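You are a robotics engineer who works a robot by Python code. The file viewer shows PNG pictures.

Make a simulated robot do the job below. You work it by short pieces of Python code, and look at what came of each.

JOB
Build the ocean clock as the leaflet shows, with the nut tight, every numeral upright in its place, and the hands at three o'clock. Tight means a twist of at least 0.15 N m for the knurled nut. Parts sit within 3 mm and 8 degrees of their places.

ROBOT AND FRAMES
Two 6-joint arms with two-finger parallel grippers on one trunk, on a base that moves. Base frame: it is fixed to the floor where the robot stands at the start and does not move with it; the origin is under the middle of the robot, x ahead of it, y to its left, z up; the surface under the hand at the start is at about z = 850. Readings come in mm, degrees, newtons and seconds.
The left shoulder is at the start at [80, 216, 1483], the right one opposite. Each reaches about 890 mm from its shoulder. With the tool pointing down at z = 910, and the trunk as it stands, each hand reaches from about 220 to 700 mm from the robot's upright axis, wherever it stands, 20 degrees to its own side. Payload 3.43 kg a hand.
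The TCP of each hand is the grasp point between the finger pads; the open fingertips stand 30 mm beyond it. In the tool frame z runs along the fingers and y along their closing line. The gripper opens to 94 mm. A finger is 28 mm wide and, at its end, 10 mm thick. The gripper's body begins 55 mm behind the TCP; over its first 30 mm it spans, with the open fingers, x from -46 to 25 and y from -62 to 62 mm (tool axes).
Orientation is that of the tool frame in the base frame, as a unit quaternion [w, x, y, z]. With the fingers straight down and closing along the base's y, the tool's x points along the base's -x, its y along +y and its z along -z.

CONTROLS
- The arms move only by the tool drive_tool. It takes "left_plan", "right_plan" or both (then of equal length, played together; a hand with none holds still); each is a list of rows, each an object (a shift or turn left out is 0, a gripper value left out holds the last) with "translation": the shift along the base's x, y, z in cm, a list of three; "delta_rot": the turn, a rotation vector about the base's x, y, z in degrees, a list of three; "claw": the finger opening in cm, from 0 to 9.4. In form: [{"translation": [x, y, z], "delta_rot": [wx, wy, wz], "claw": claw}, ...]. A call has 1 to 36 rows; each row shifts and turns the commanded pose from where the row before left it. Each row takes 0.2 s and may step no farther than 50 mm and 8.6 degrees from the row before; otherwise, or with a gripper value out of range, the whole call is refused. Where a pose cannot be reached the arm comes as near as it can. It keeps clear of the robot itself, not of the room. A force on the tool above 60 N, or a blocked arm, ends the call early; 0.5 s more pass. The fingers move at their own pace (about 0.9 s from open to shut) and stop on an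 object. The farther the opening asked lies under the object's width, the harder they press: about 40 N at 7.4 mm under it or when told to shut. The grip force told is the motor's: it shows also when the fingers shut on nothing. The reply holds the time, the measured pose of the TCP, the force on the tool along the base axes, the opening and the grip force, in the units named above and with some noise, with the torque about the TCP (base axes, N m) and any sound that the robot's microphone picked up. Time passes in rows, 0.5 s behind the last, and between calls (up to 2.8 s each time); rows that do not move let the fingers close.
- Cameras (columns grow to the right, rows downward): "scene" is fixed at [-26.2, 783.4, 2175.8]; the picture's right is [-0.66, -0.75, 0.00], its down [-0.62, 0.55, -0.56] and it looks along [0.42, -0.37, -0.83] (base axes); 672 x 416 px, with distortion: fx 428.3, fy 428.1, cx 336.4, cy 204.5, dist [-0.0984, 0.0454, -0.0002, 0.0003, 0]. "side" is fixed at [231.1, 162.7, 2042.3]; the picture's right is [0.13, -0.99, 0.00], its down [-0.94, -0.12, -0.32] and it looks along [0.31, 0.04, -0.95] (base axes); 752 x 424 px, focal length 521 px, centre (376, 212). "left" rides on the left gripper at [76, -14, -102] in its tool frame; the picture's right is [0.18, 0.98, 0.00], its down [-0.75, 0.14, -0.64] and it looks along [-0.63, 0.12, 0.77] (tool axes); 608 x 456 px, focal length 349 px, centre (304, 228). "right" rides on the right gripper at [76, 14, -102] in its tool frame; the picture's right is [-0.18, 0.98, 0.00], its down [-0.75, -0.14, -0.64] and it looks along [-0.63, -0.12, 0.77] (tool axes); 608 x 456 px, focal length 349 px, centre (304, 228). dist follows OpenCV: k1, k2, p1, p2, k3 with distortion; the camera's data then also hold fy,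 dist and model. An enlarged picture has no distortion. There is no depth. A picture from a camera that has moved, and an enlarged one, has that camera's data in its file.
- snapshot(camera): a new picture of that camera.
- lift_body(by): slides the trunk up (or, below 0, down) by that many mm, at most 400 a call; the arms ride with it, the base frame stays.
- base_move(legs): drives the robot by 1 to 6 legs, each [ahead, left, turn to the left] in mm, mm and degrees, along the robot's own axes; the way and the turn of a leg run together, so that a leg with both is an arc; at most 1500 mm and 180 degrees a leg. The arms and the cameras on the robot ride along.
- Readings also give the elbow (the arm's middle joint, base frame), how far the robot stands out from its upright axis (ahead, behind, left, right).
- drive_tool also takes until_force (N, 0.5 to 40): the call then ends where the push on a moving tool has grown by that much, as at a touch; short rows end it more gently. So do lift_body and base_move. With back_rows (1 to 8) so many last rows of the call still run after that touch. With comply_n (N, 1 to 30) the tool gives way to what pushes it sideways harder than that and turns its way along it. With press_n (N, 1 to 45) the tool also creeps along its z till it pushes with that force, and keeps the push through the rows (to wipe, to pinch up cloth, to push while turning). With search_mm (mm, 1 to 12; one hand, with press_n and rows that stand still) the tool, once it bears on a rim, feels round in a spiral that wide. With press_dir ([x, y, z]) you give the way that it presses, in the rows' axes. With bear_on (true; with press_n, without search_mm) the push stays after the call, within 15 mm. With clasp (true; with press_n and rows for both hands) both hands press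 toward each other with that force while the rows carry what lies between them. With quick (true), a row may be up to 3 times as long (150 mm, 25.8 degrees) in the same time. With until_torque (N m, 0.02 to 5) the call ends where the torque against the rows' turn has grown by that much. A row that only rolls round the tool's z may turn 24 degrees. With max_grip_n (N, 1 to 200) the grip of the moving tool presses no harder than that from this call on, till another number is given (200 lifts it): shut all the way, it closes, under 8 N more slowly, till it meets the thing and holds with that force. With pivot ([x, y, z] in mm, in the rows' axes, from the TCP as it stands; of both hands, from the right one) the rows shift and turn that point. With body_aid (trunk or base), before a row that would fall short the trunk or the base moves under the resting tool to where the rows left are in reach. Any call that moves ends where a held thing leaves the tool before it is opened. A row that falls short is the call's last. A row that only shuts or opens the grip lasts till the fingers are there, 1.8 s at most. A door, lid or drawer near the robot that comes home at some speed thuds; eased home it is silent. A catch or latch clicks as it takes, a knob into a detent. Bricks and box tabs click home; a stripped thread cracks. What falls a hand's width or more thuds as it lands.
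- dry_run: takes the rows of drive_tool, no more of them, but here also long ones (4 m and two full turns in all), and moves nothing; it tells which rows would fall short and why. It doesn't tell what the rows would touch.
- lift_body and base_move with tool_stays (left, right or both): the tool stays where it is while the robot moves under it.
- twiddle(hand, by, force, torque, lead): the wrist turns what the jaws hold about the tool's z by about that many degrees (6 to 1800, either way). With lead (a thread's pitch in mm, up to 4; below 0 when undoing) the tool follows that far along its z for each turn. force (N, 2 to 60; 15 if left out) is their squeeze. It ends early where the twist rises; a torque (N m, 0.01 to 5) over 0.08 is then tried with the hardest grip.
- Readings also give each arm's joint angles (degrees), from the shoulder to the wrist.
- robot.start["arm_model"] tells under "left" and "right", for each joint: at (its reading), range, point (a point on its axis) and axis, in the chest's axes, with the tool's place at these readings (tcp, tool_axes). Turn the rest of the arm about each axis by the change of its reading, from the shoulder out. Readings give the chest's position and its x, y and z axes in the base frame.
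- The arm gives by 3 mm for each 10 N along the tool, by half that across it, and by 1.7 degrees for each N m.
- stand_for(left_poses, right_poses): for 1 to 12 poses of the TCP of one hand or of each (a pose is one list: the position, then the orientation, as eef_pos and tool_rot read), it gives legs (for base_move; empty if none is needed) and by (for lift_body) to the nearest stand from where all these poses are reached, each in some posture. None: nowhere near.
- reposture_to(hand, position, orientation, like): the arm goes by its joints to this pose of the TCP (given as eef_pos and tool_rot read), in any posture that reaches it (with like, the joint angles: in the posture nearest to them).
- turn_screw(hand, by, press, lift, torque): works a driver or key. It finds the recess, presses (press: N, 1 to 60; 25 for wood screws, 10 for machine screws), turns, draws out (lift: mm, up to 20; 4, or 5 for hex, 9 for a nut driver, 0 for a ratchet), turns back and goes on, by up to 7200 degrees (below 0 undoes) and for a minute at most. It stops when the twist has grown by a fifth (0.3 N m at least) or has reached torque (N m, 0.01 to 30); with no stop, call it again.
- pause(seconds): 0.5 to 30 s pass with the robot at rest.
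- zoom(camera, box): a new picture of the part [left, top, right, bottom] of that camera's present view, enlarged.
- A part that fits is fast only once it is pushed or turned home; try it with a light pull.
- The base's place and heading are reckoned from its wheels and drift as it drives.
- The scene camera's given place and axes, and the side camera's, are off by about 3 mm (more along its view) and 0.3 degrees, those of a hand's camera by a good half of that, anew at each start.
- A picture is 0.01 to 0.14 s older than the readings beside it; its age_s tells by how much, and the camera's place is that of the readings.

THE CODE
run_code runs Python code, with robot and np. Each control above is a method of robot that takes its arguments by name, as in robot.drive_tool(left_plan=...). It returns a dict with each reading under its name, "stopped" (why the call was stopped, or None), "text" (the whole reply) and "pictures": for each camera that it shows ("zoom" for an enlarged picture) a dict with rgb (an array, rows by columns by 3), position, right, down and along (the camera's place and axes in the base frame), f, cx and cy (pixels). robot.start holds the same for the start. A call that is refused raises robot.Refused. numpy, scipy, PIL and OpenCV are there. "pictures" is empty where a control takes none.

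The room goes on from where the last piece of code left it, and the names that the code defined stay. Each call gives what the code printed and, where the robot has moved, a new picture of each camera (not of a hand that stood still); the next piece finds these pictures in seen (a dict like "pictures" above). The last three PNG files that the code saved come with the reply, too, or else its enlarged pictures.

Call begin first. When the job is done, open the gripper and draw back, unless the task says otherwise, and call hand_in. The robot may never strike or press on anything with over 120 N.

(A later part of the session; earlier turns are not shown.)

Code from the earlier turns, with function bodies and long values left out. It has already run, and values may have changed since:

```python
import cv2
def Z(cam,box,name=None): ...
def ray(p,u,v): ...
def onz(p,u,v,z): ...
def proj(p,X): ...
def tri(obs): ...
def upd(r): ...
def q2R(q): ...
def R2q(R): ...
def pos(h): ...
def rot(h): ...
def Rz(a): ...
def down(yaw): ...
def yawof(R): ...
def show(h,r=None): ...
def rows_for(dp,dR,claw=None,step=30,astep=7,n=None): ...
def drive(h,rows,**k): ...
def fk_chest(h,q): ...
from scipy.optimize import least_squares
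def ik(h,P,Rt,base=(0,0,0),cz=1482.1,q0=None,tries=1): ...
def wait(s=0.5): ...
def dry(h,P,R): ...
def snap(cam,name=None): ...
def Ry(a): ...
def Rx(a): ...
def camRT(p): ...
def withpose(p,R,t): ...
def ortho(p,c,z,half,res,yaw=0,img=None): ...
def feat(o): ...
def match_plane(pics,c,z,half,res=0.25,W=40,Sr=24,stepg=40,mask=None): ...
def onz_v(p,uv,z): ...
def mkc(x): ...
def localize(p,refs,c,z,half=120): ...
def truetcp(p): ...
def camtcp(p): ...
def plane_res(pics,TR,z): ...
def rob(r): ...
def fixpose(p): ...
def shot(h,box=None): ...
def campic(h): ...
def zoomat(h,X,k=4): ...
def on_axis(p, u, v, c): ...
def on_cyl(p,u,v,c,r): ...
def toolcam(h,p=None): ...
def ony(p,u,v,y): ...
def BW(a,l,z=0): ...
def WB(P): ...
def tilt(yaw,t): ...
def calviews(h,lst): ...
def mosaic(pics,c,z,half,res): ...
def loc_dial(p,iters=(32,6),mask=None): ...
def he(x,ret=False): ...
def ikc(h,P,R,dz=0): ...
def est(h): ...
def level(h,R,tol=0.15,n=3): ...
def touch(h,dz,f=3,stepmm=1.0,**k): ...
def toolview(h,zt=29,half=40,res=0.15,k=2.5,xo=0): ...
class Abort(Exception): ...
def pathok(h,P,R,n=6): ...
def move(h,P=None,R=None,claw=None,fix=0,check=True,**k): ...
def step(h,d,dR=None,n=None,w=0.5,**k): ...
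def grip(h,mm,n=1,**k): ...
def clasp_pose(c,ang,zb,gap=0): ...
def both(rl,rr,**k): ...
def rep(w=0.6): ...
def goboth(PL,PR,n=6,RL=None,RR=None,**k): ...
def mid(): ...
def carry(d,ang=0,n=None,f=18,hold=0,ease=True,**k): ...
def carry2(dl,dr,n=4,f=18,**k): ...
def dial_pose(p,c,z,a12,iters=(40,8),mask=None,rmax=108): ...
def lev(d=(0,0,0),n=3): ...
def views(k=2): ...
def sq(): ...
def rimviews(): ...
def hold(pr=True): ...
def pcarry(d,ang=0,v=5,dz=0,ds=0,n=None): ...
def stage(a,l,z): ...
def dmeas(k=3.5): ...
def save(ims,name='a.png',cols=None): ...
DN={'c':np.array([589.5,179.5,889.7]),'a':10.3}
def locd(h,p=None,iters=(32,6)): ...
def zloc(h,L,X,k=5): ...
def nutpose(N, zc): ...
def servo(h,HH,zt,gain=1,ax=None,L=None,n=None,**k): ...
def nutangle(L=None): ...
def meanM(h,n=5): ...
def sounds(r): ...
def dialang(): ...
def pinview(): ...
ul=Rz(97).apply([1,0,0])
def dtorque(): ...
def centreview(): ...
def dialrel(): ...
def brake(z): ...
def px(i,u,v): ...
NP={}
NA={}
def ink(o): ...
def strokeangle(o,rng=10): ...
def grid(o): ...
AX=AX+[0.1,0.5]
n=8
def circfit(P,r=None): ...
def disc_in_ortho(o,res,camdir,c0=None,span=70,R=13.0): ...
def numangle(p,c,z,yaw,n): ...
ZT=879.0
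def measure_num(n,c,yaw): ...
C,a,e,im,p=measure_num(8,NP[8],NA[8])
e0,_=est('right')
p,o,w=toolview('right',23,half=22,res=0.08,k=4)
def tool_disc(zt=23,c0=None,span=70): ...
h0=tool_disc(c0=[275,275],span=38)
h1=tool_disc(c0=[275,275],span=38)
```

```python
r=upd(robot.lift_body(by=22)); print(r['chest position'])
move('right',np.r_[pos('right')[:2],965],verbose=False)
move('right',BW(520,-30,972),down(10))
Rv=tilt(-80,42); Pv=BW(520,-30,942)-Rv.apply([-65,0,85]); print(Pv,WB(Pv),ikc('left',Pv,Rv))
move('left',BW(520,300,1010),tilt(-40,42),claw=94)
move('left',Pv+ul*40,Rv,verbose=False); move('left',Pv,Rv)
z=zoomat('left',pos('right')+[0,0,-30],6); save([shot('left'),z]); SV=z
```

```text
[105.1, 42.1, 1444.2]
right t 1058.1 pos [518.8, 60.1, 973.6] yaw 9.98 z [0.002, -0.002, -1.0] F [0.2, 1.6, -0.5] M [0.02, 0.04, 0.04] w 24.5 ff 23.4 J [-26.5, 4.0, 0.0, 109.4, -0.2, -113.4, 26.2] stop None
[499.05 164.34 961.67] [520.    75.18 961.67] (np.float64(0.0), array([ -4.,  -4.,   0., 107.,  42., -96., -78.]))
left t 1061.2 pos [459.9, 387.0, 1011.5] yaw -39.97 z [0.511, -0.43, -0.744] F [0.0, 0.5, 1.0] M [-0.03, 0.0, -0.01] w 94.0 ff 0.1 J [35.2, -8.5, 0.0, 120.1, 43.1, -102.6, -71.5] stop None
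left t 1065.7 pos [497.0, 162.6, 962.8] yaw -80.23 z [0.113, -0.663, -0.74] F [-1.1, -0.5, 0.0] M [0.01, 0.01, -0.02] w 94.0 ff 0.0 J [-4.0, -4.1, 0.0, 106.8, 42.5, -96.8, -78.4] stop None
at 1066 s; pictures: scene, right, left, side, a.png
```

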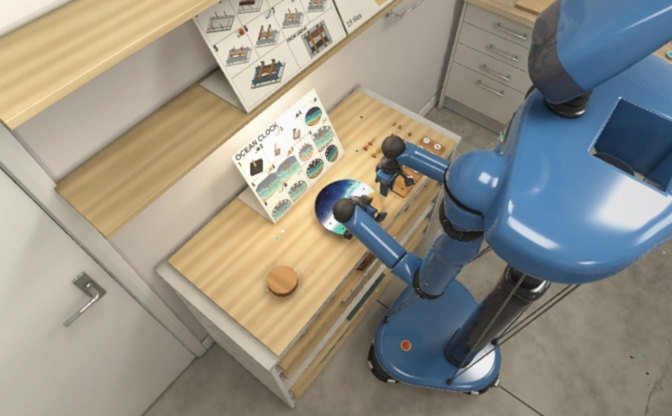

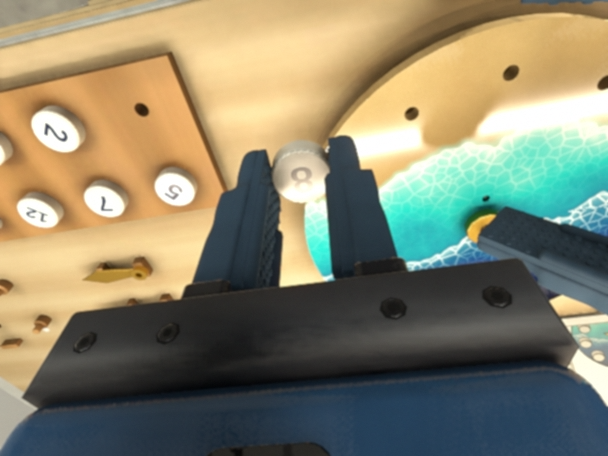

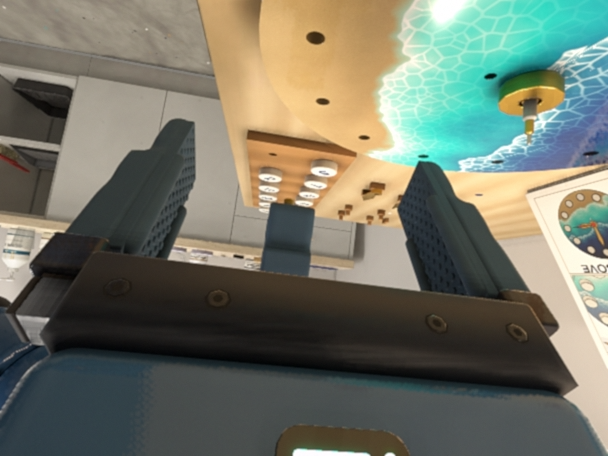

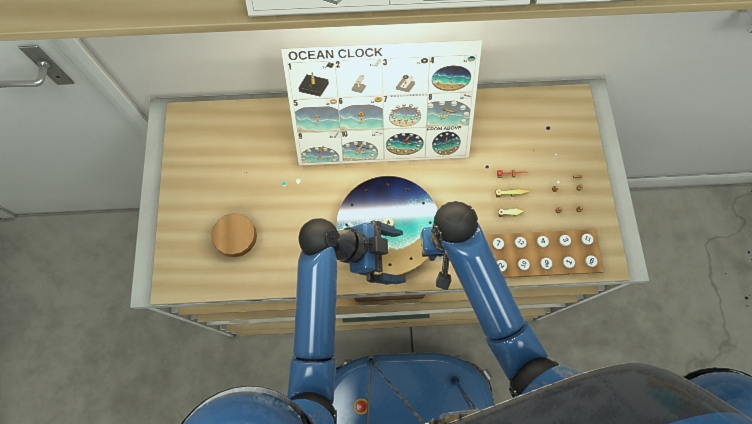

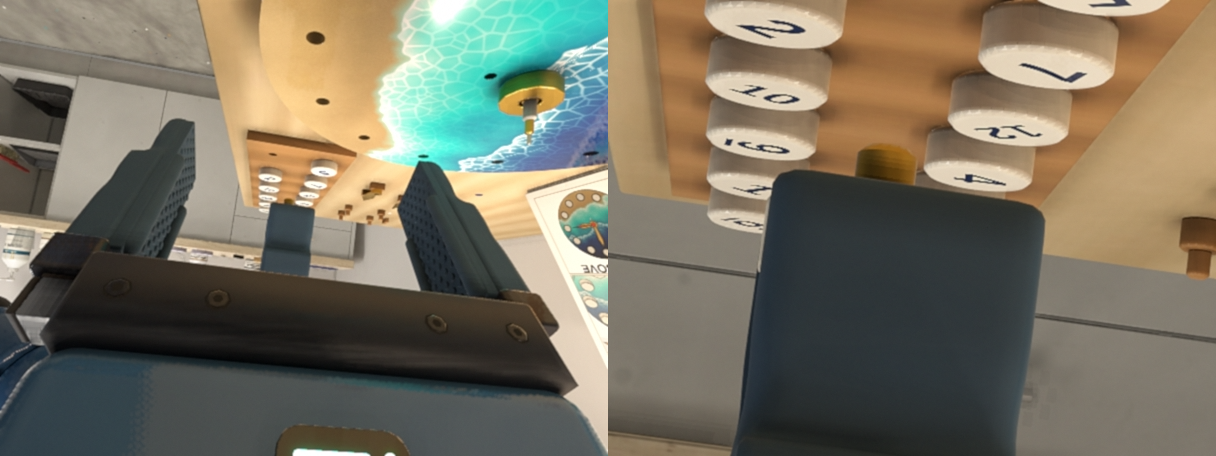

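```python
print(pos('left'),pos('right'))
```

```text
[497.  162.6 962.8] [518.8  60.  973.6]
at 1066 s; pictures: none, as the robot has not moved
```

```python
print(ul, yawof(rot('left')), rot('left').apply([0,0,1]))
print(BW(520,300,1010),BW(540,380,1030))
move('left',pos('left')+ul*60+[0,0,30],rot('left'))
move('left',BW(520,300,1010),tilt(-40,42))
move('left',BW(540,380,1030),tilt(10,35))
rep()
```

```text
[-0.12  0.99  0.  ] -80.2251618283408 [ 0.11 -0.66 -0.74]
[ 460.01  385.74 1010.  ] [ 465.81  468.   1030.  ]
left t 1067.7 pos [491.6, 224.8, 990.4] yaw -80.23 z [0.113, -0.663, -0.74] F [0.1, 0.2, -0.3] M [0.01, 0.02, -0.03] w 94.0 ff 0.0 J [6.3, -2.5, 0.0, 110.4, 44.4, -107.4, -82.2] stop None
left t 1070.3 pos [459.8, 385.3, 1010.7] yaw -40.14 z [0.514, -0.43, -0.742] F [0.0, 0.6, -0.4] M [-0.02, 0.04, -0.04] w 94.0 ff 0.1 J [35.2, -8.5, 0.0, 120.1, 43.2, -102.6, -71.8] stop None
left t 1073.5 pos [467.5, 468.2, 1030.4] yaw 10.02 z [0.564, 0.096, -0.82] F [0.1, 0.4, 0.1] M [0.05, 0.0, 0.01] w 94.0 ff 0.0 J [31.8, -9.8, 0.0, 128.0, 17.6, -87.7, -27.3] stop None
left [467.5, 468.2, 1030.4] F [-0.14, 0.38, 0.26] M [0.0, -0.02, -0.02] w 94.0
right [518.8, 60.1, 973.6] F [0.09, -0.1, -0.18] M [0.01, -0.01, -0.03] w 24.5
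at 1074 s; pictures: scene, left, side
```

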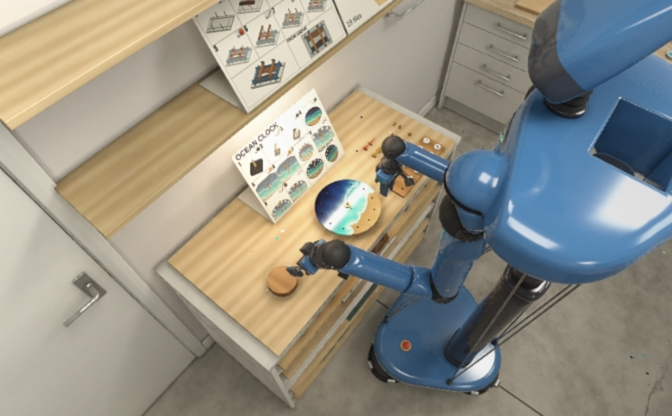

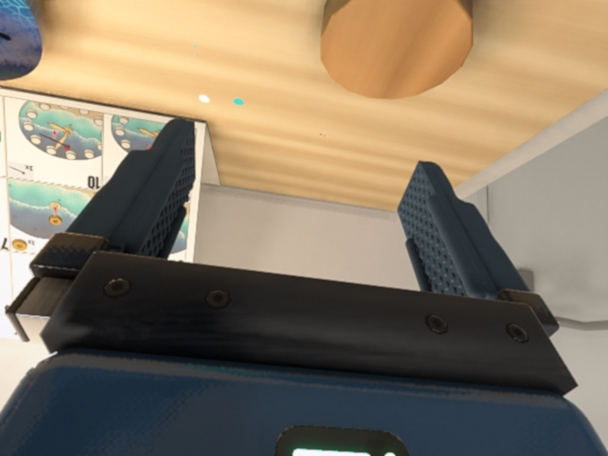

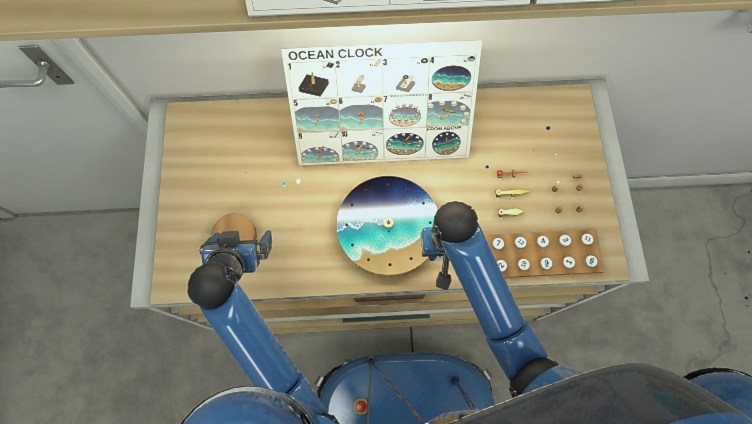

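```python
a=Z('side',[375,95,480,165]); b=Z('side',[290,95,395,165]); 
save([a['rgb']],'a.png'); save([b['rgb']],'b.png')
c=Z('side',[480,155,620,285]); save([c['rgb']],'c.png')
```

```text
at 1074 s; pictures: a.png, b.png, c.png
```

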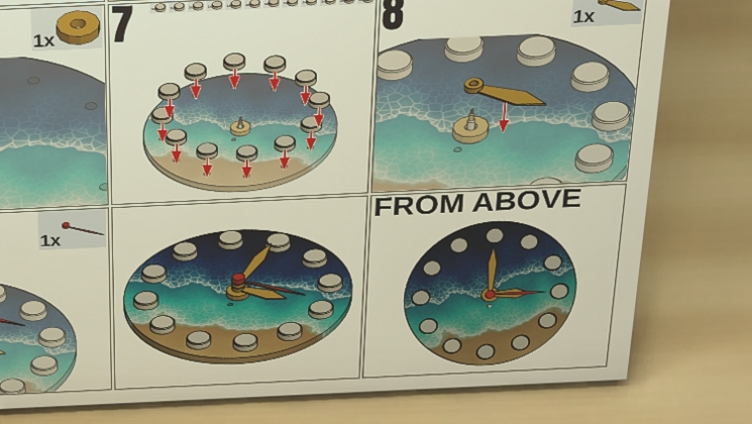

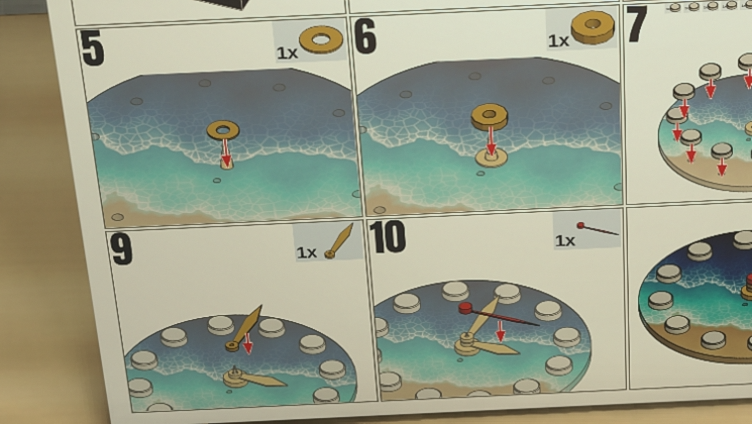

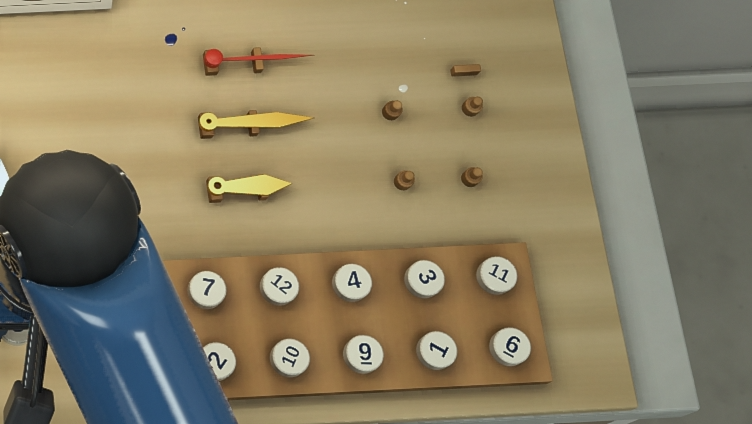

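```python
def hole(n,r=95.5):
    a=np.radians(DN['a']-30*n); return np.array([DN['c'][0]+r*np.cos(a),DN['c'][1]+r*np.sin(a),DN['c'][2]])
print(hole(8))
move('right',np.r_[hole(8)[:2],972],down(DN['a']))
move('right',np.r_[hole(8)[:2],945],down(DN['a']))
wait(0.5)
L=locd('right'); print(L['ep'],L['rp'],yawof(L['eR']),yawof(L['rR']),L['eR'].apply([0,0,1]),L['n'],L['e'])
z=zloc('right',L,hole(8),4); o,w=ortho(z,hole(8),DN['c'][2],15,0.05,yaw=DN['a'])
save([z['rgb'],o],'a.png')
```

```text
[529.38 253.68 891.8 ]
right t 1077.1 pos [529.2, 252.0, 973.9] yaw 8.83 z [0.0, 0.0, -1.0] F [-0.2, -0.5, -0.3] M [0.02, 0.0, 0.02] w 24.5 ff 22.8 J [-43.4, 26.7, 0.0, 77.2, 0.0, -103.9, 44.3] stop None
right t 1078.8 pos [528.4, 253.4, 943.7] yaw 8.72 z [-0.002, -0.0, -1.0] F [0.3, 0.2, -0.3] M [-0.03, 0.01, -0.01] w 24.5 ff 23.4 J [-43.4, 26.4, 0.0, 72.4, 0.0, -98.8, 44.4] stop None
[529.97 252.94 943.68] [529.04 253.75 944.16] 8.750269966137367 8.824074448550434 [ 0. -0. -1.] 119 0.05638857763943861
at 1079 s; pictures: scene, right, side, a.png
```

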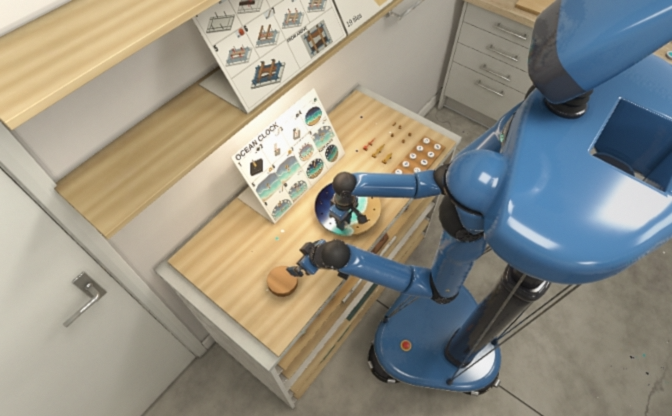

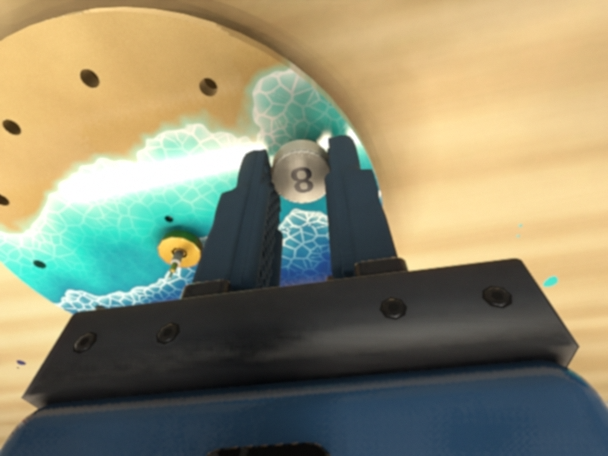

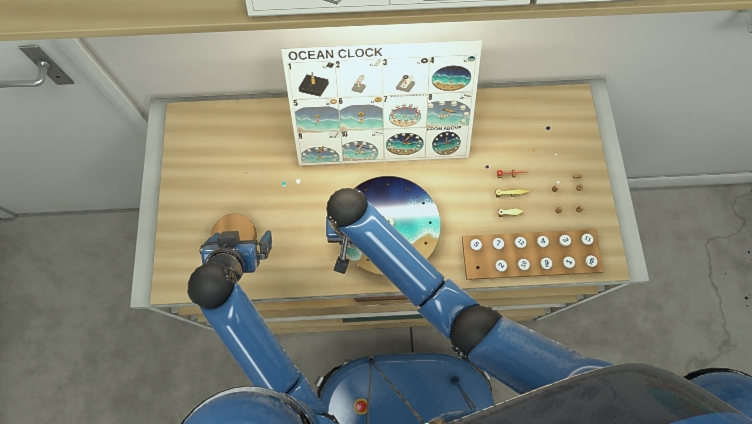

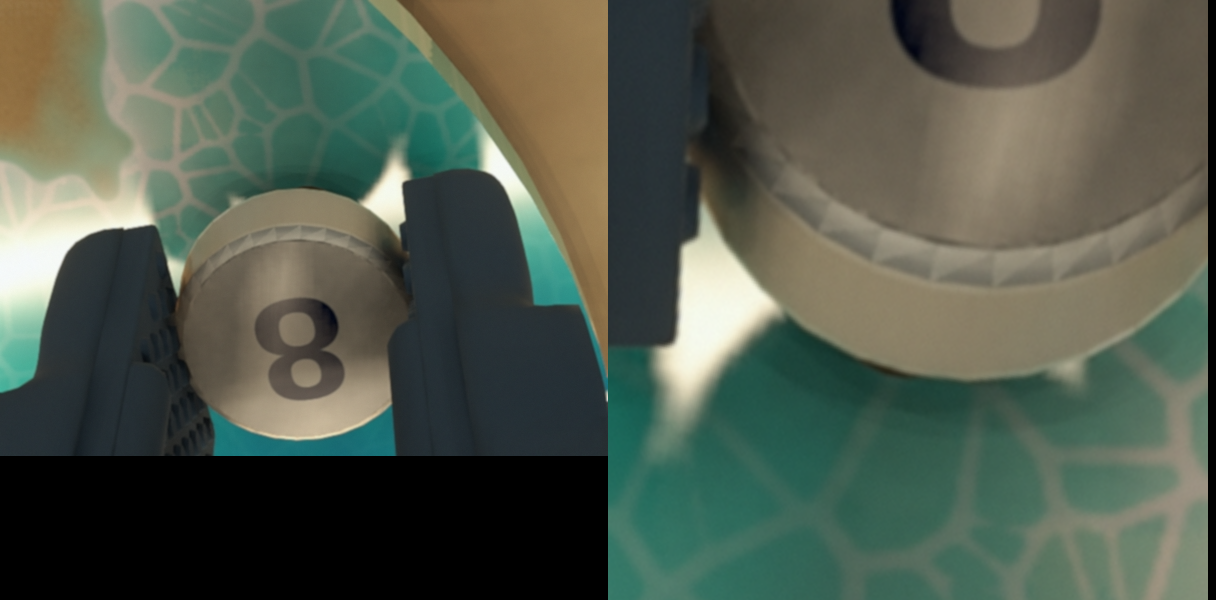

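```python
from scipy.ndimage import map_coordinates
def hole_fit(L,h,n,k=6):
    X=hole(n); z=zloc(h,L,X,k); res=0.04; o,w=ortho(z,X,DN['c'][2],8,res,yaw=DN['a'])
    g=cv2.GaussianBlur(o.astype(np.float32),(0,0),1.5).sum(2); c=np.array([200.,200.])
    for it in range(2):
        P=[]
        for a in np.radians(np.arange(0,360,5)):
            rr=np.arange(2.2/res,5.2/res,0.5); u=np.array([np.cos(a),np.sin(a)])
            v=map_coordinates(g,[c[1]+rr*u[1],c[0]+rr*u[0]],order=1); d=np.gradient(v); P.append(c+rr[np.argmax(d)]*u)
        P=np.array(P); s=least_squares(lambda x:np.hypot(*(P-x[:2]).T)-x[2],[*c,90],loss='cauchy',f_scale=1.5); c=s.x[:2]
    o=o.copy(); cv2.circle(o,(int(c[0]),int(c[1])),int(s.x[2]),(255,0,0),1)
    return w(*c),2*s.x[2]*res,o
ims=[]
for n in (7,6,5,4,2):
    try:
        C,dia,o=hole_fit(L,'right',n); d=C-DN['c']; print(n,C,C-hole(n),'dia %.2f r %.2f ang %.2f'%(dia,np.hypot(*d[:2]),(np.degrees(np.arctan2(d[1],d[0]))+30*n+180)%360-180)); ims.append(o)
    except Exception as e: print(n,e)
save(ims,'a.png',cols=3)
```

```text
7 [500.37 213.67 891.8 ] [ 0.09 -0.05  0.  ] dia 7.80 r 95.40 ang 8.94
6 [495.16 164.53 891.8 ] [ 0.1  -0.03  0.  ] dia 7.78 r 95.40 ang 8.97
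5 [515.25 119.36 891.8 ] [ 0.13 -0.02  0.  ] dia 7.76 r 95.41 ang 8.99
4 [555.25  90.35 891.8 ] [0.18 0.07 0.  ] dia 7.64 r 95.37 ang 9.02
2 [649.61 105.2  891.8 ] [0.19 0.08 0.  ] dia 7.82 r 95.55 ang 9.06
at 1079 s; pictures: a.png
```

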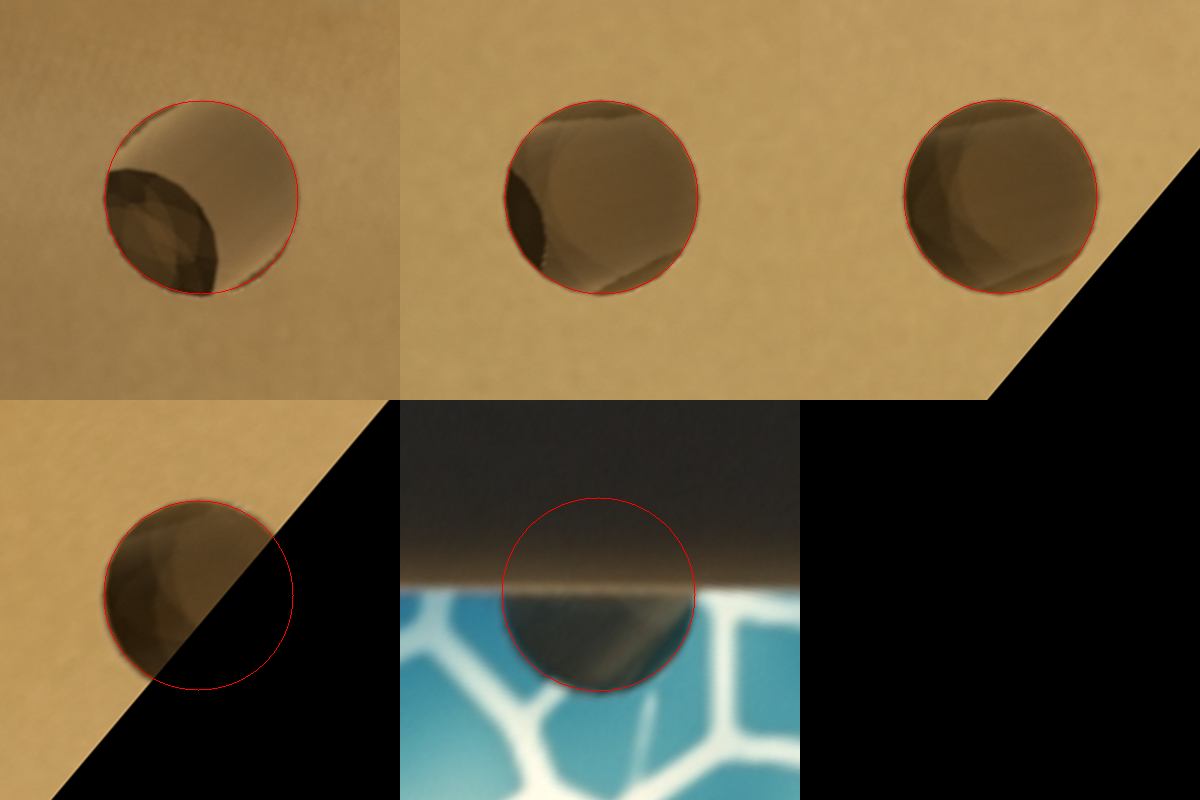

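```python
def tool_edge(zb,c0=(0.9,0),R=13.0,span=45,wd=1.2):
    """near (lower) edge of the held disc, assumed at tool z=zb"""
    res=0.06; p,o,w=toolview('right',zb,half=20,res=res,k=4.5); n=o.shape[0]
    c=np.array([n/2-c0[1]/res,n/2+c0[0]/res]); f=cv2.GaussianBlur(o.astype(np.float32),(0,0),1.2)
    a0=np.arctan2(76,-14)
    for it,ww in enumerate((wd,0.5)):
        P=[]
        for a in a0+np.radians(np.arange(-span,span+1,2)):
            rr=np.arange((R-ww)/res,(R+ww)/res,0.25); u=np.array([np.cos(a),np.sin(a)])
            v=np.stack([map_coordinates(f[...,i],[c[1]+rr*u[1],c[0]+rr*u[0]],order=1) for i in range(3)],1); d=np.linalg.norm(np.gradient(v,axis=0),axis=1)
            P.append(c+rr[np.argmax(d)]*u)
        P=np.array(P); s=least_squares(lambda x:np.hypot(*(P-x).T)-R/res,c,loss='cauchy',f_scale=0.7); c=s.x
    o=o.copy()
    for q in P: cv2.circle(o,(int(q[0]),int(q[1])),1,(255,0,0),-1)
    cv2.circle(o,(int(c[0]),int(c[1])),int(R/res),(0,255,0),1)
    return w(*c),np.median(np.abs(s.fun))*res,o
ims=[]
for zb in (31,32.2):
    C,e,o=tool_edge(zb); print(C,e); ims.append(o)
save(ims,'a.png')
```

```text
[ 1.25  0.03 31.  ] 0.037362411622467846
[ 0.69 -0.11 32.2 ] 0.024959257693921016
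at 1079 s; pictures: a.png
```

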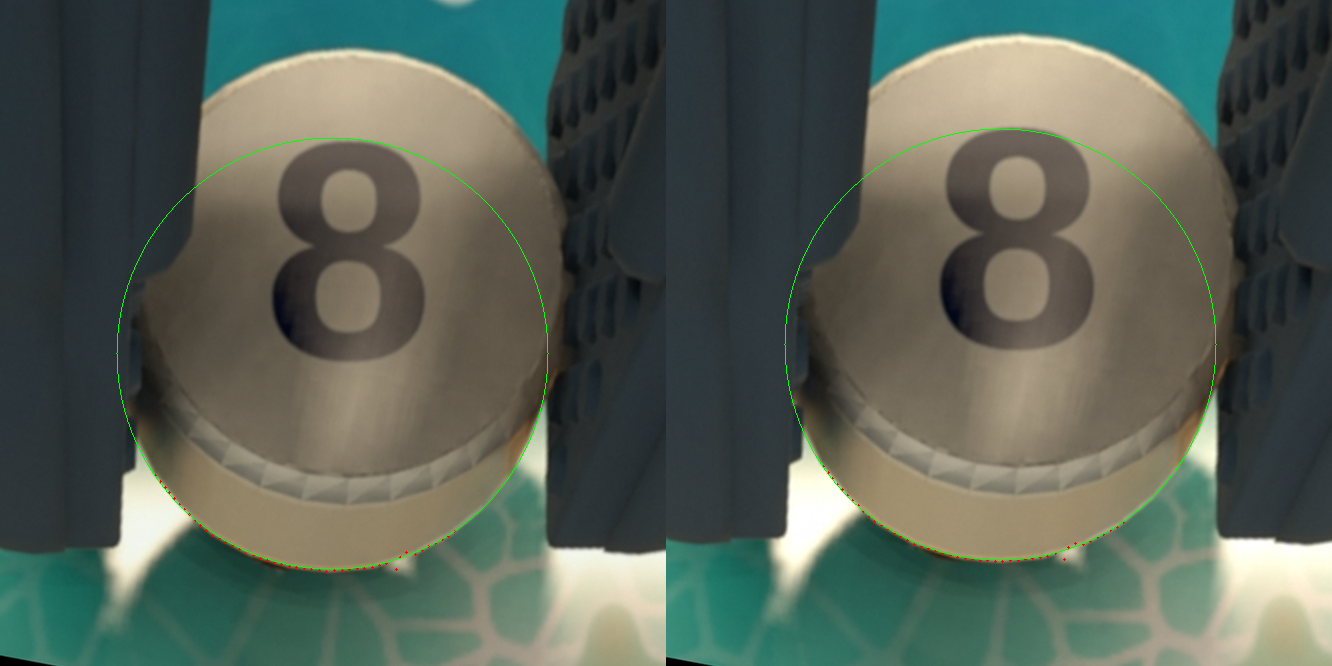

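```python
HH=np.array([1.0,0,31.5]); H8=hole(8,95.45)
level('right',down(DN['a']))
L,r=servo('right',HH,891.8+11,ax=H8[:2])
L,r=servo('right',HH,891.8+9,ax=H8[:2],L=L)
L,r=servo('right',HH,891.8+3,ax=H8[:2],L=L,n=6,until_force=3); print(sounds(r))
```

```text
right [528.8, 254.7, 933.6] meanF [-0.39, 0.14, -0.2] M [-0.04, -0.03, -0.02] w 24.5
  at [528.85 254.17 903.28] off [ 0.57 -0.53] tilt [0.05 0.  ] yaw 8.76 84
right [527.9, 256.5, 931.8] meanF [0.17, 0.39, 0.21] M [-0.01, 0.02, -0.02] w 24.5
  at [529.33 254.56 900.67] off [ 0.08 -0.91] tilt [0.05 0.01] yaw 8.75 112
right [529.2, 255.4, 924.1] meanF [-0.31, -0.07, 0.13] M [-0.01, 0.02, -0.02] w 24.5
  at [529.87 253.98 893.49] off [-0.46 -0.33] tilt [0.05 0.01] yaw 8.74 72
[]
at 1084 s; pictures: scene, right, side
```

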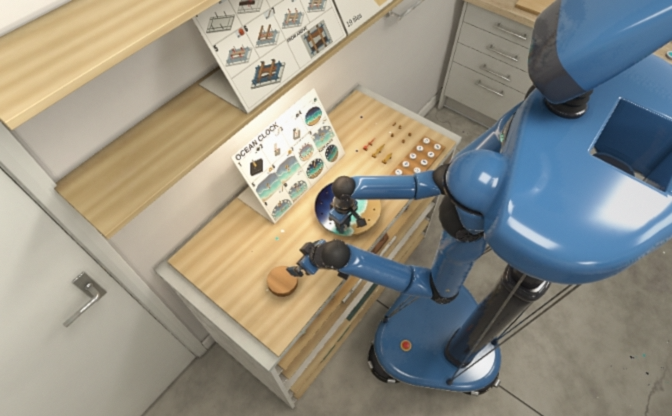

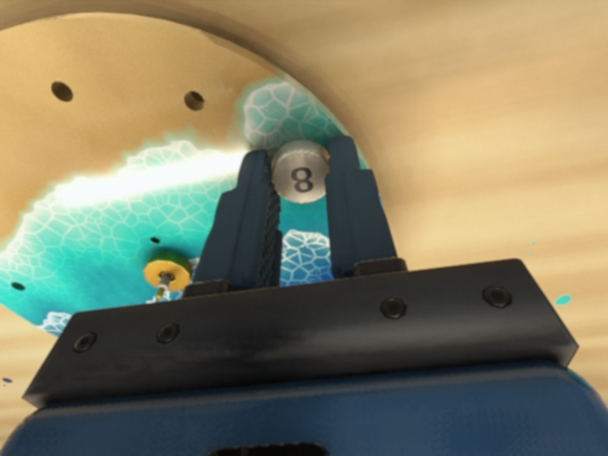

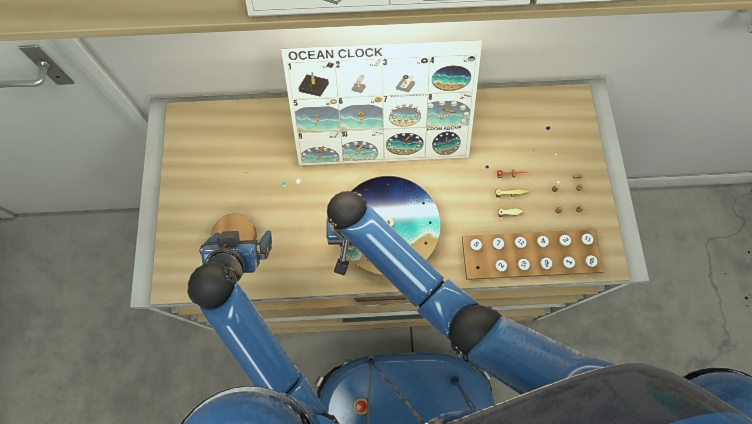

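```python
for i in range(3):
    r=drive('right',rows_for([0,0,-1.0],None,n=1)); s=sounds(r); r=wait(0.6); L=locd('right'); hh=L['ep']+L['eR'].apply(HH)
    print(hh,r['right_mean force'],r['right_moment'],s,sounds(r),L['n'])
    if r['right_mean force'][2]>4: break
```

```text
[529.9  253.95 893.44] [0.09, 0.16, 0.09] [0.03, 0.01, -0.02] [] [] 95
[530.37 253.16 891.95] [0.0, 0.08, 0.2] [0.03, -0.03, -0.04] [] [] 74
[530.04 253.64 892.03] [0.68, 1.24, 2.28] [0.01, -0.03, 0.04] ['heard: snap'] [] 72
at 1087 s; pictures: scene, side
```

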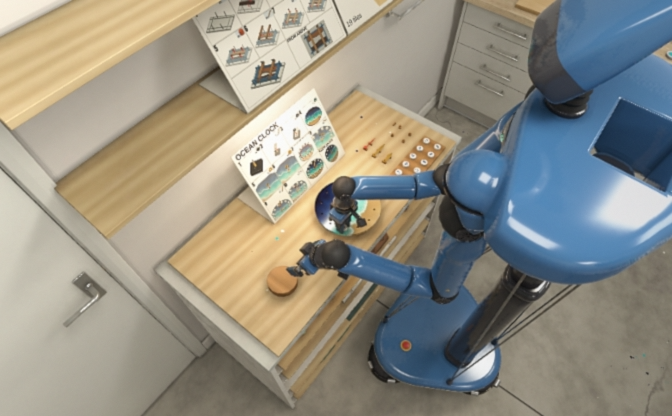

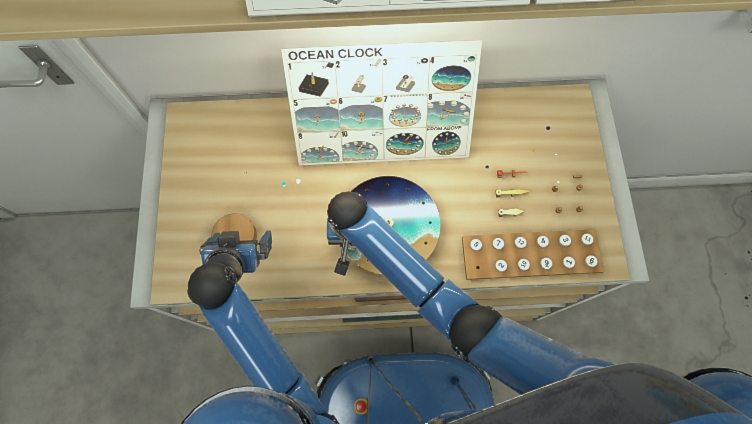

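```python
def nudge(dz,w=0.7):
    r=drive('right',rows_for([0,0,dz],None,n=1)); s=sounds(r); r=wait(w); L=locd('right'); hh=L['ep']+L['eR'].apply(HH)
    print(dz,hh,r['right_mean force'],r['right_moment'],s+sounds(r),'tilt',np.round(L['eR'].apply([0,0,1])[:2]*57.3,2),'yaw %.2f'%yawof(L['eR'])); return r,s+sounds(r),L
nudge(-0.8); nudge(1.5); nudge(0.8); nudge(0.6)
```

```text
-0.8 [530.04 253.63 892.05] [1.03, 1.13, 3.1] [0.01, 0.01, 0.01] [] tilt [0.12 0.09] yaw 8.74
1.5 [530.05 253.63 892.03] [1.51, 1.58, 0.79] [0.07, -0.04, 0.02] [] tilt [0.09 0.06] yaw 8.67
0.8 [530.04 253.63 892.05] [-0.17, 0.15, -2.38] [0.09, 0.02, 0.01] [] tilt [ 0.12 -0.08] yaw 8.70
0.6 [530.06 253.64 892.05] [-0.21, -0.52, -3.12] [0.05, 0.08, -0.04] [] tilt [ 0.3  -0.18] yaw 8.72
at 1092 s; pictures: scene, side
```

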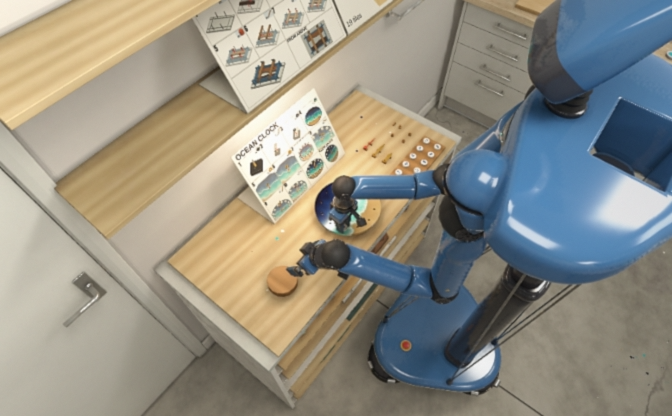

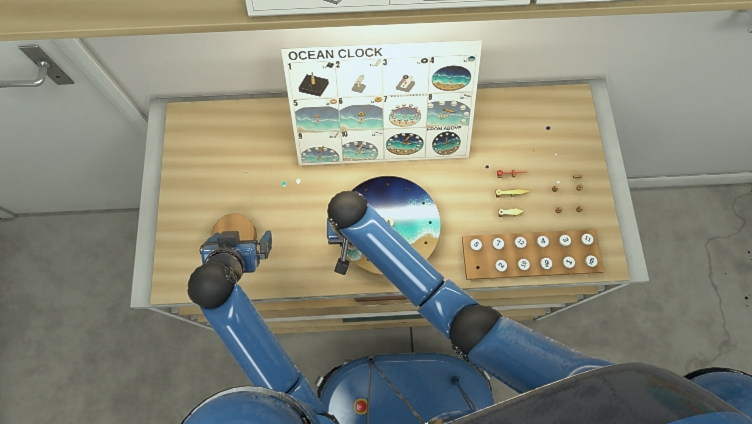

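```python
nudge(-1.4)
print(tool_edge(31.7)[:2])
grip('right',34)
step('right',[0,0,30])
L=locd('right'); z=zloc('right',L,H8+[0,0,5],4); o,w=ortho(z,H8,DN['c'][2]+7.5,20,0.06,yaw=DN['a'])
save([z['rgb'],o],'a.png')
```

```text
-1.4 [530.06 253.64 892.04] [0.12, 0.11, -2.1] [0.05, -0.02, 0.05] [] tilt [ 0.1  -0.13] yaw 8.64
(array([ 0.88, -0.06, 31.7 ]), np.float64(0.016469594020967405))
grip right 34.3 0.0 [-0.12, 0.0, 0.05] [-0.04, 0.0, 0.0]
right [528.7, 254.7, 952.9] meanF [-0.11, 0.01, -0.2] M [0.0, -0.01, -0.02] w 34.3
at 1097 s; pictures: scene, right, side, a.png
```

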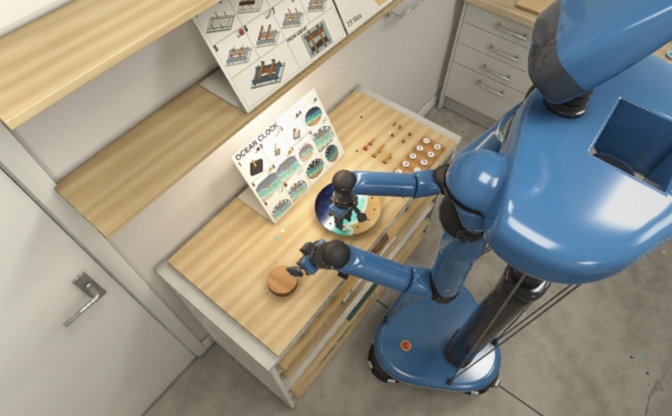

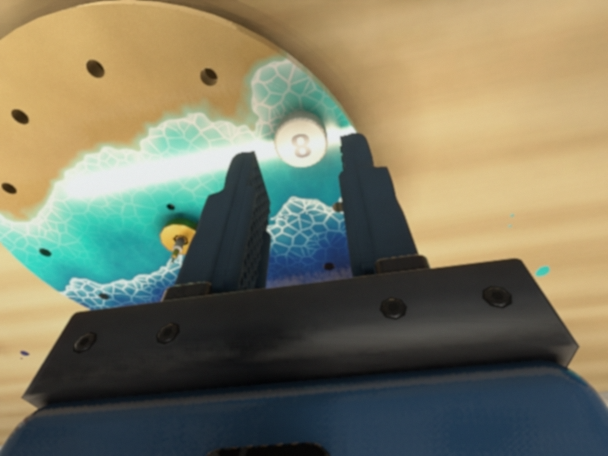

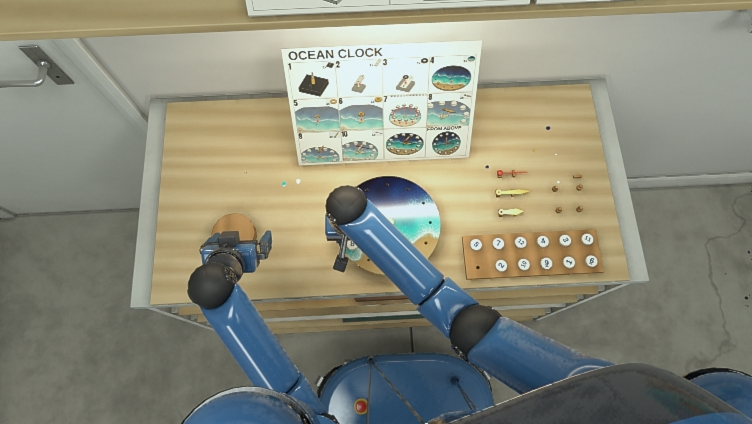

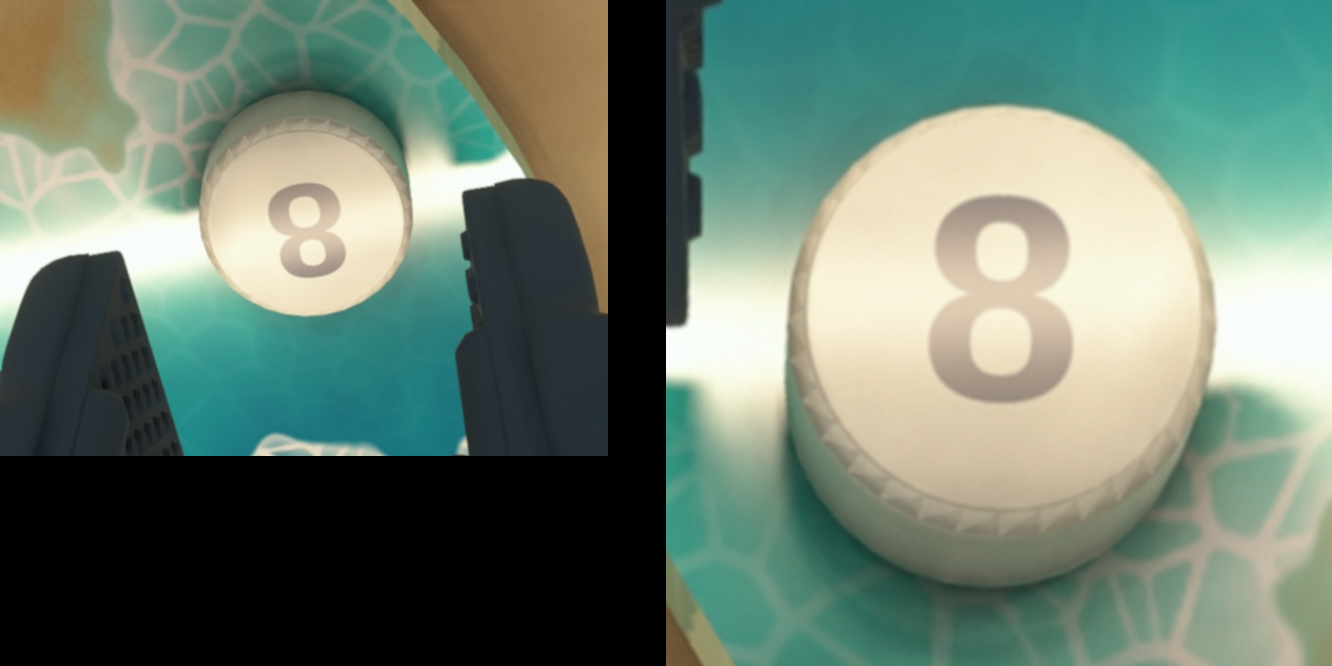

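```python
OFFH=np.array([2.2,-1.7])
def over(n):
    P=pos('right'); 
    if P[2]<965: step('right',[0,0,970-P[2]],w=0.5)
    c=np.array(NP[n][:2])+OFFH
    move('right',np.r_[c,970],down(NA[n]),claw=36,verbose=False)
    move('right',np.r_[c,935],down(NA[n]),verbose=False); level('right',down(NA[n])); wait(0.5)
    C,a,e,im,p=measure_num(n,c,NA[n]); print(n,'C',C,'shift',C[:2]-c,'a %.1f (was %.1f) e %.3f'%(a,NA[n],e))
    return C,a,e,im,p
M=over(7); save([M[4]['rgb'],M[3]],'a.png')
```

```text
right [530.9, 254.1, 970.3] meanF [-0.43, 0.18, 0.28] M [-0.01, 0.02, -0.01] w 34.3
7 C [580.37 -78.89 878.  ] shift [ 0.65 -0.3 ] a -1.8 (was -2.0) e 0.021
at 1107 s; pictures: scene, right, side, a.png
```

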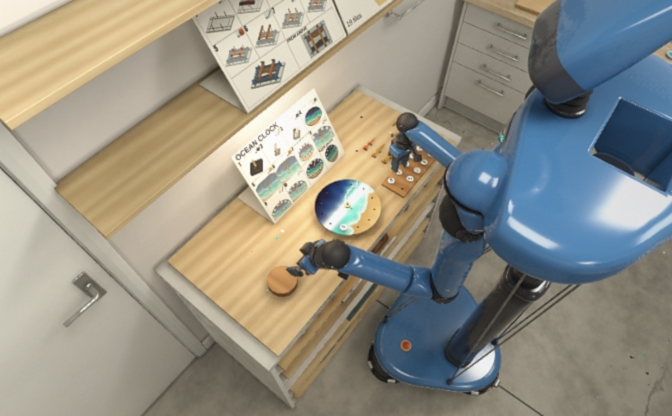

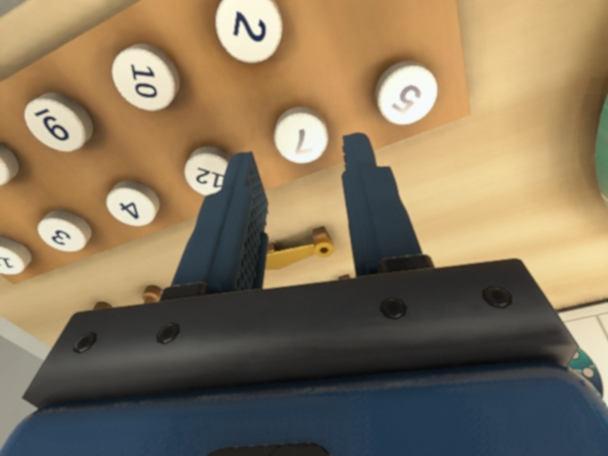

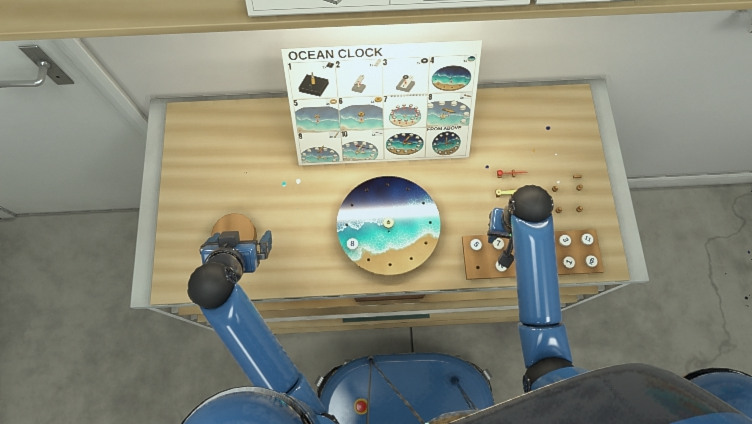

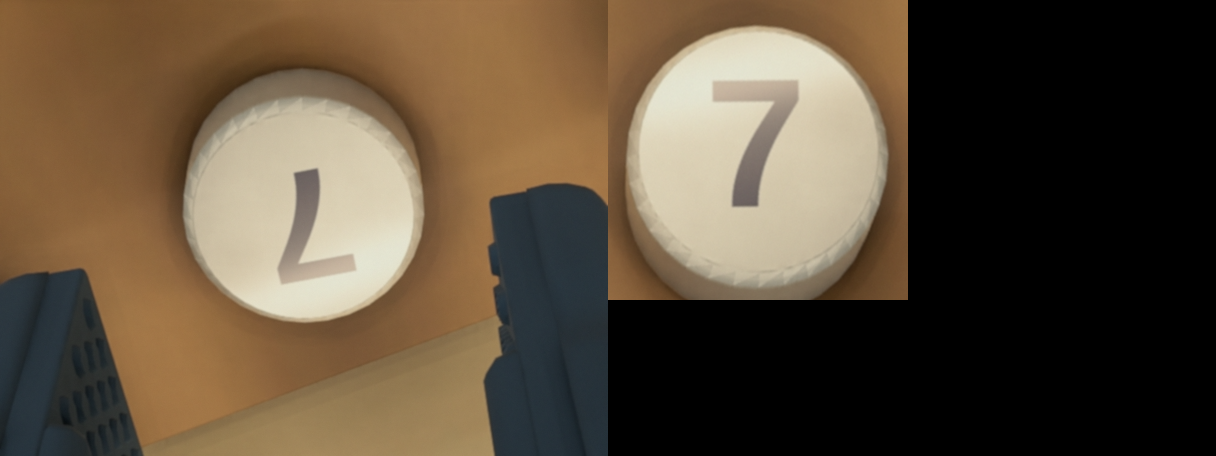

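```python
def pick(n,M):
    C,a,e,im,p=M; assert e<0.15
    u=np.array([np.cos(np.radians(a)),np.sin(np.radians(a)),0])
    T=np.r_[C[:2],909]-1.3*u
    step('right',T-p['ep'],down(a)*p['eR'].inv(),n=6,until_force=4)
    s=touch('right',9,f=2.5)
    assert s and abs(pos('right')[2]-902.6)<2.5,'touch height'
    step('right',[0,0,1.2],n=1)
    r=grip('right',0,max_grip_n=25); assert 23<r['right_gripper_width']<26
    step('right',[0,0,14],n=4); r=step('right',[0,0,20],n=3); assert 23<r['right_gripper_width']<26
    return inhand(n)
def inhand(n):
    C,e,o=tool_edge(31.7,c0=(0,0),wd=2.0); print('in tool',C,e)
    # numeral's angle in the tool
    p=zoomat('right',pos('right')+rot('right').apply([0,0,22]),4.5); cw=p['ep']+p['eR'].apply([C[0]+0.65,C[1],22]); y=yawof(p['eR'])
    a,im=numangle(p,cw,cw[2],y,n); print('angle in tool %.1f'%(a-y))
    return np.array([C[0]+0.65,C[1]+0.1,31.7]),a-y,o,im
G=pick(7,M); save([G[2],G[3]],'a.png')
```

```text
right [580.1, -81.0, 908.5] meanF [-0.03, 0.06, -0.09] M [0.02, -0.01, 0.01] w 36.4
touch: stopped in row 8 (right hand): the force on the tool changed by as much as was asked; the commanded pose now lies on the row's line, as far along as the tool got | pos [578.9, -78.8, 901.5] meanF [-0.38, -0.68, 0.85] M [0.02, 0.01, -0.02]
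right [579.7, -78.8, 902.7] meanF [0.04, 0.18, 0.15] M [-0.04, 0.01, -0.02] w 36.4
grip right 24.3 23.0 [0.09, 0.25, -0.47] [-0.01, -0.02, 0.01]
right [579.4, -79.5, 916.7] meanF [0.45, -0.21, 0.06] M [-0.01, 0.02, -0.02] w 24.3
right [580.6, -78.8, 936.2] meanF [-0.13, 0.24, -0.37] M [0.02, -0.02, -0.02] w 24.3
in tool [ 0.33 -0.05 31.7 ] 0.02124865746892027
angle in tool 0.4
at 1118 s; pictures: scene, right, side, a.png
```

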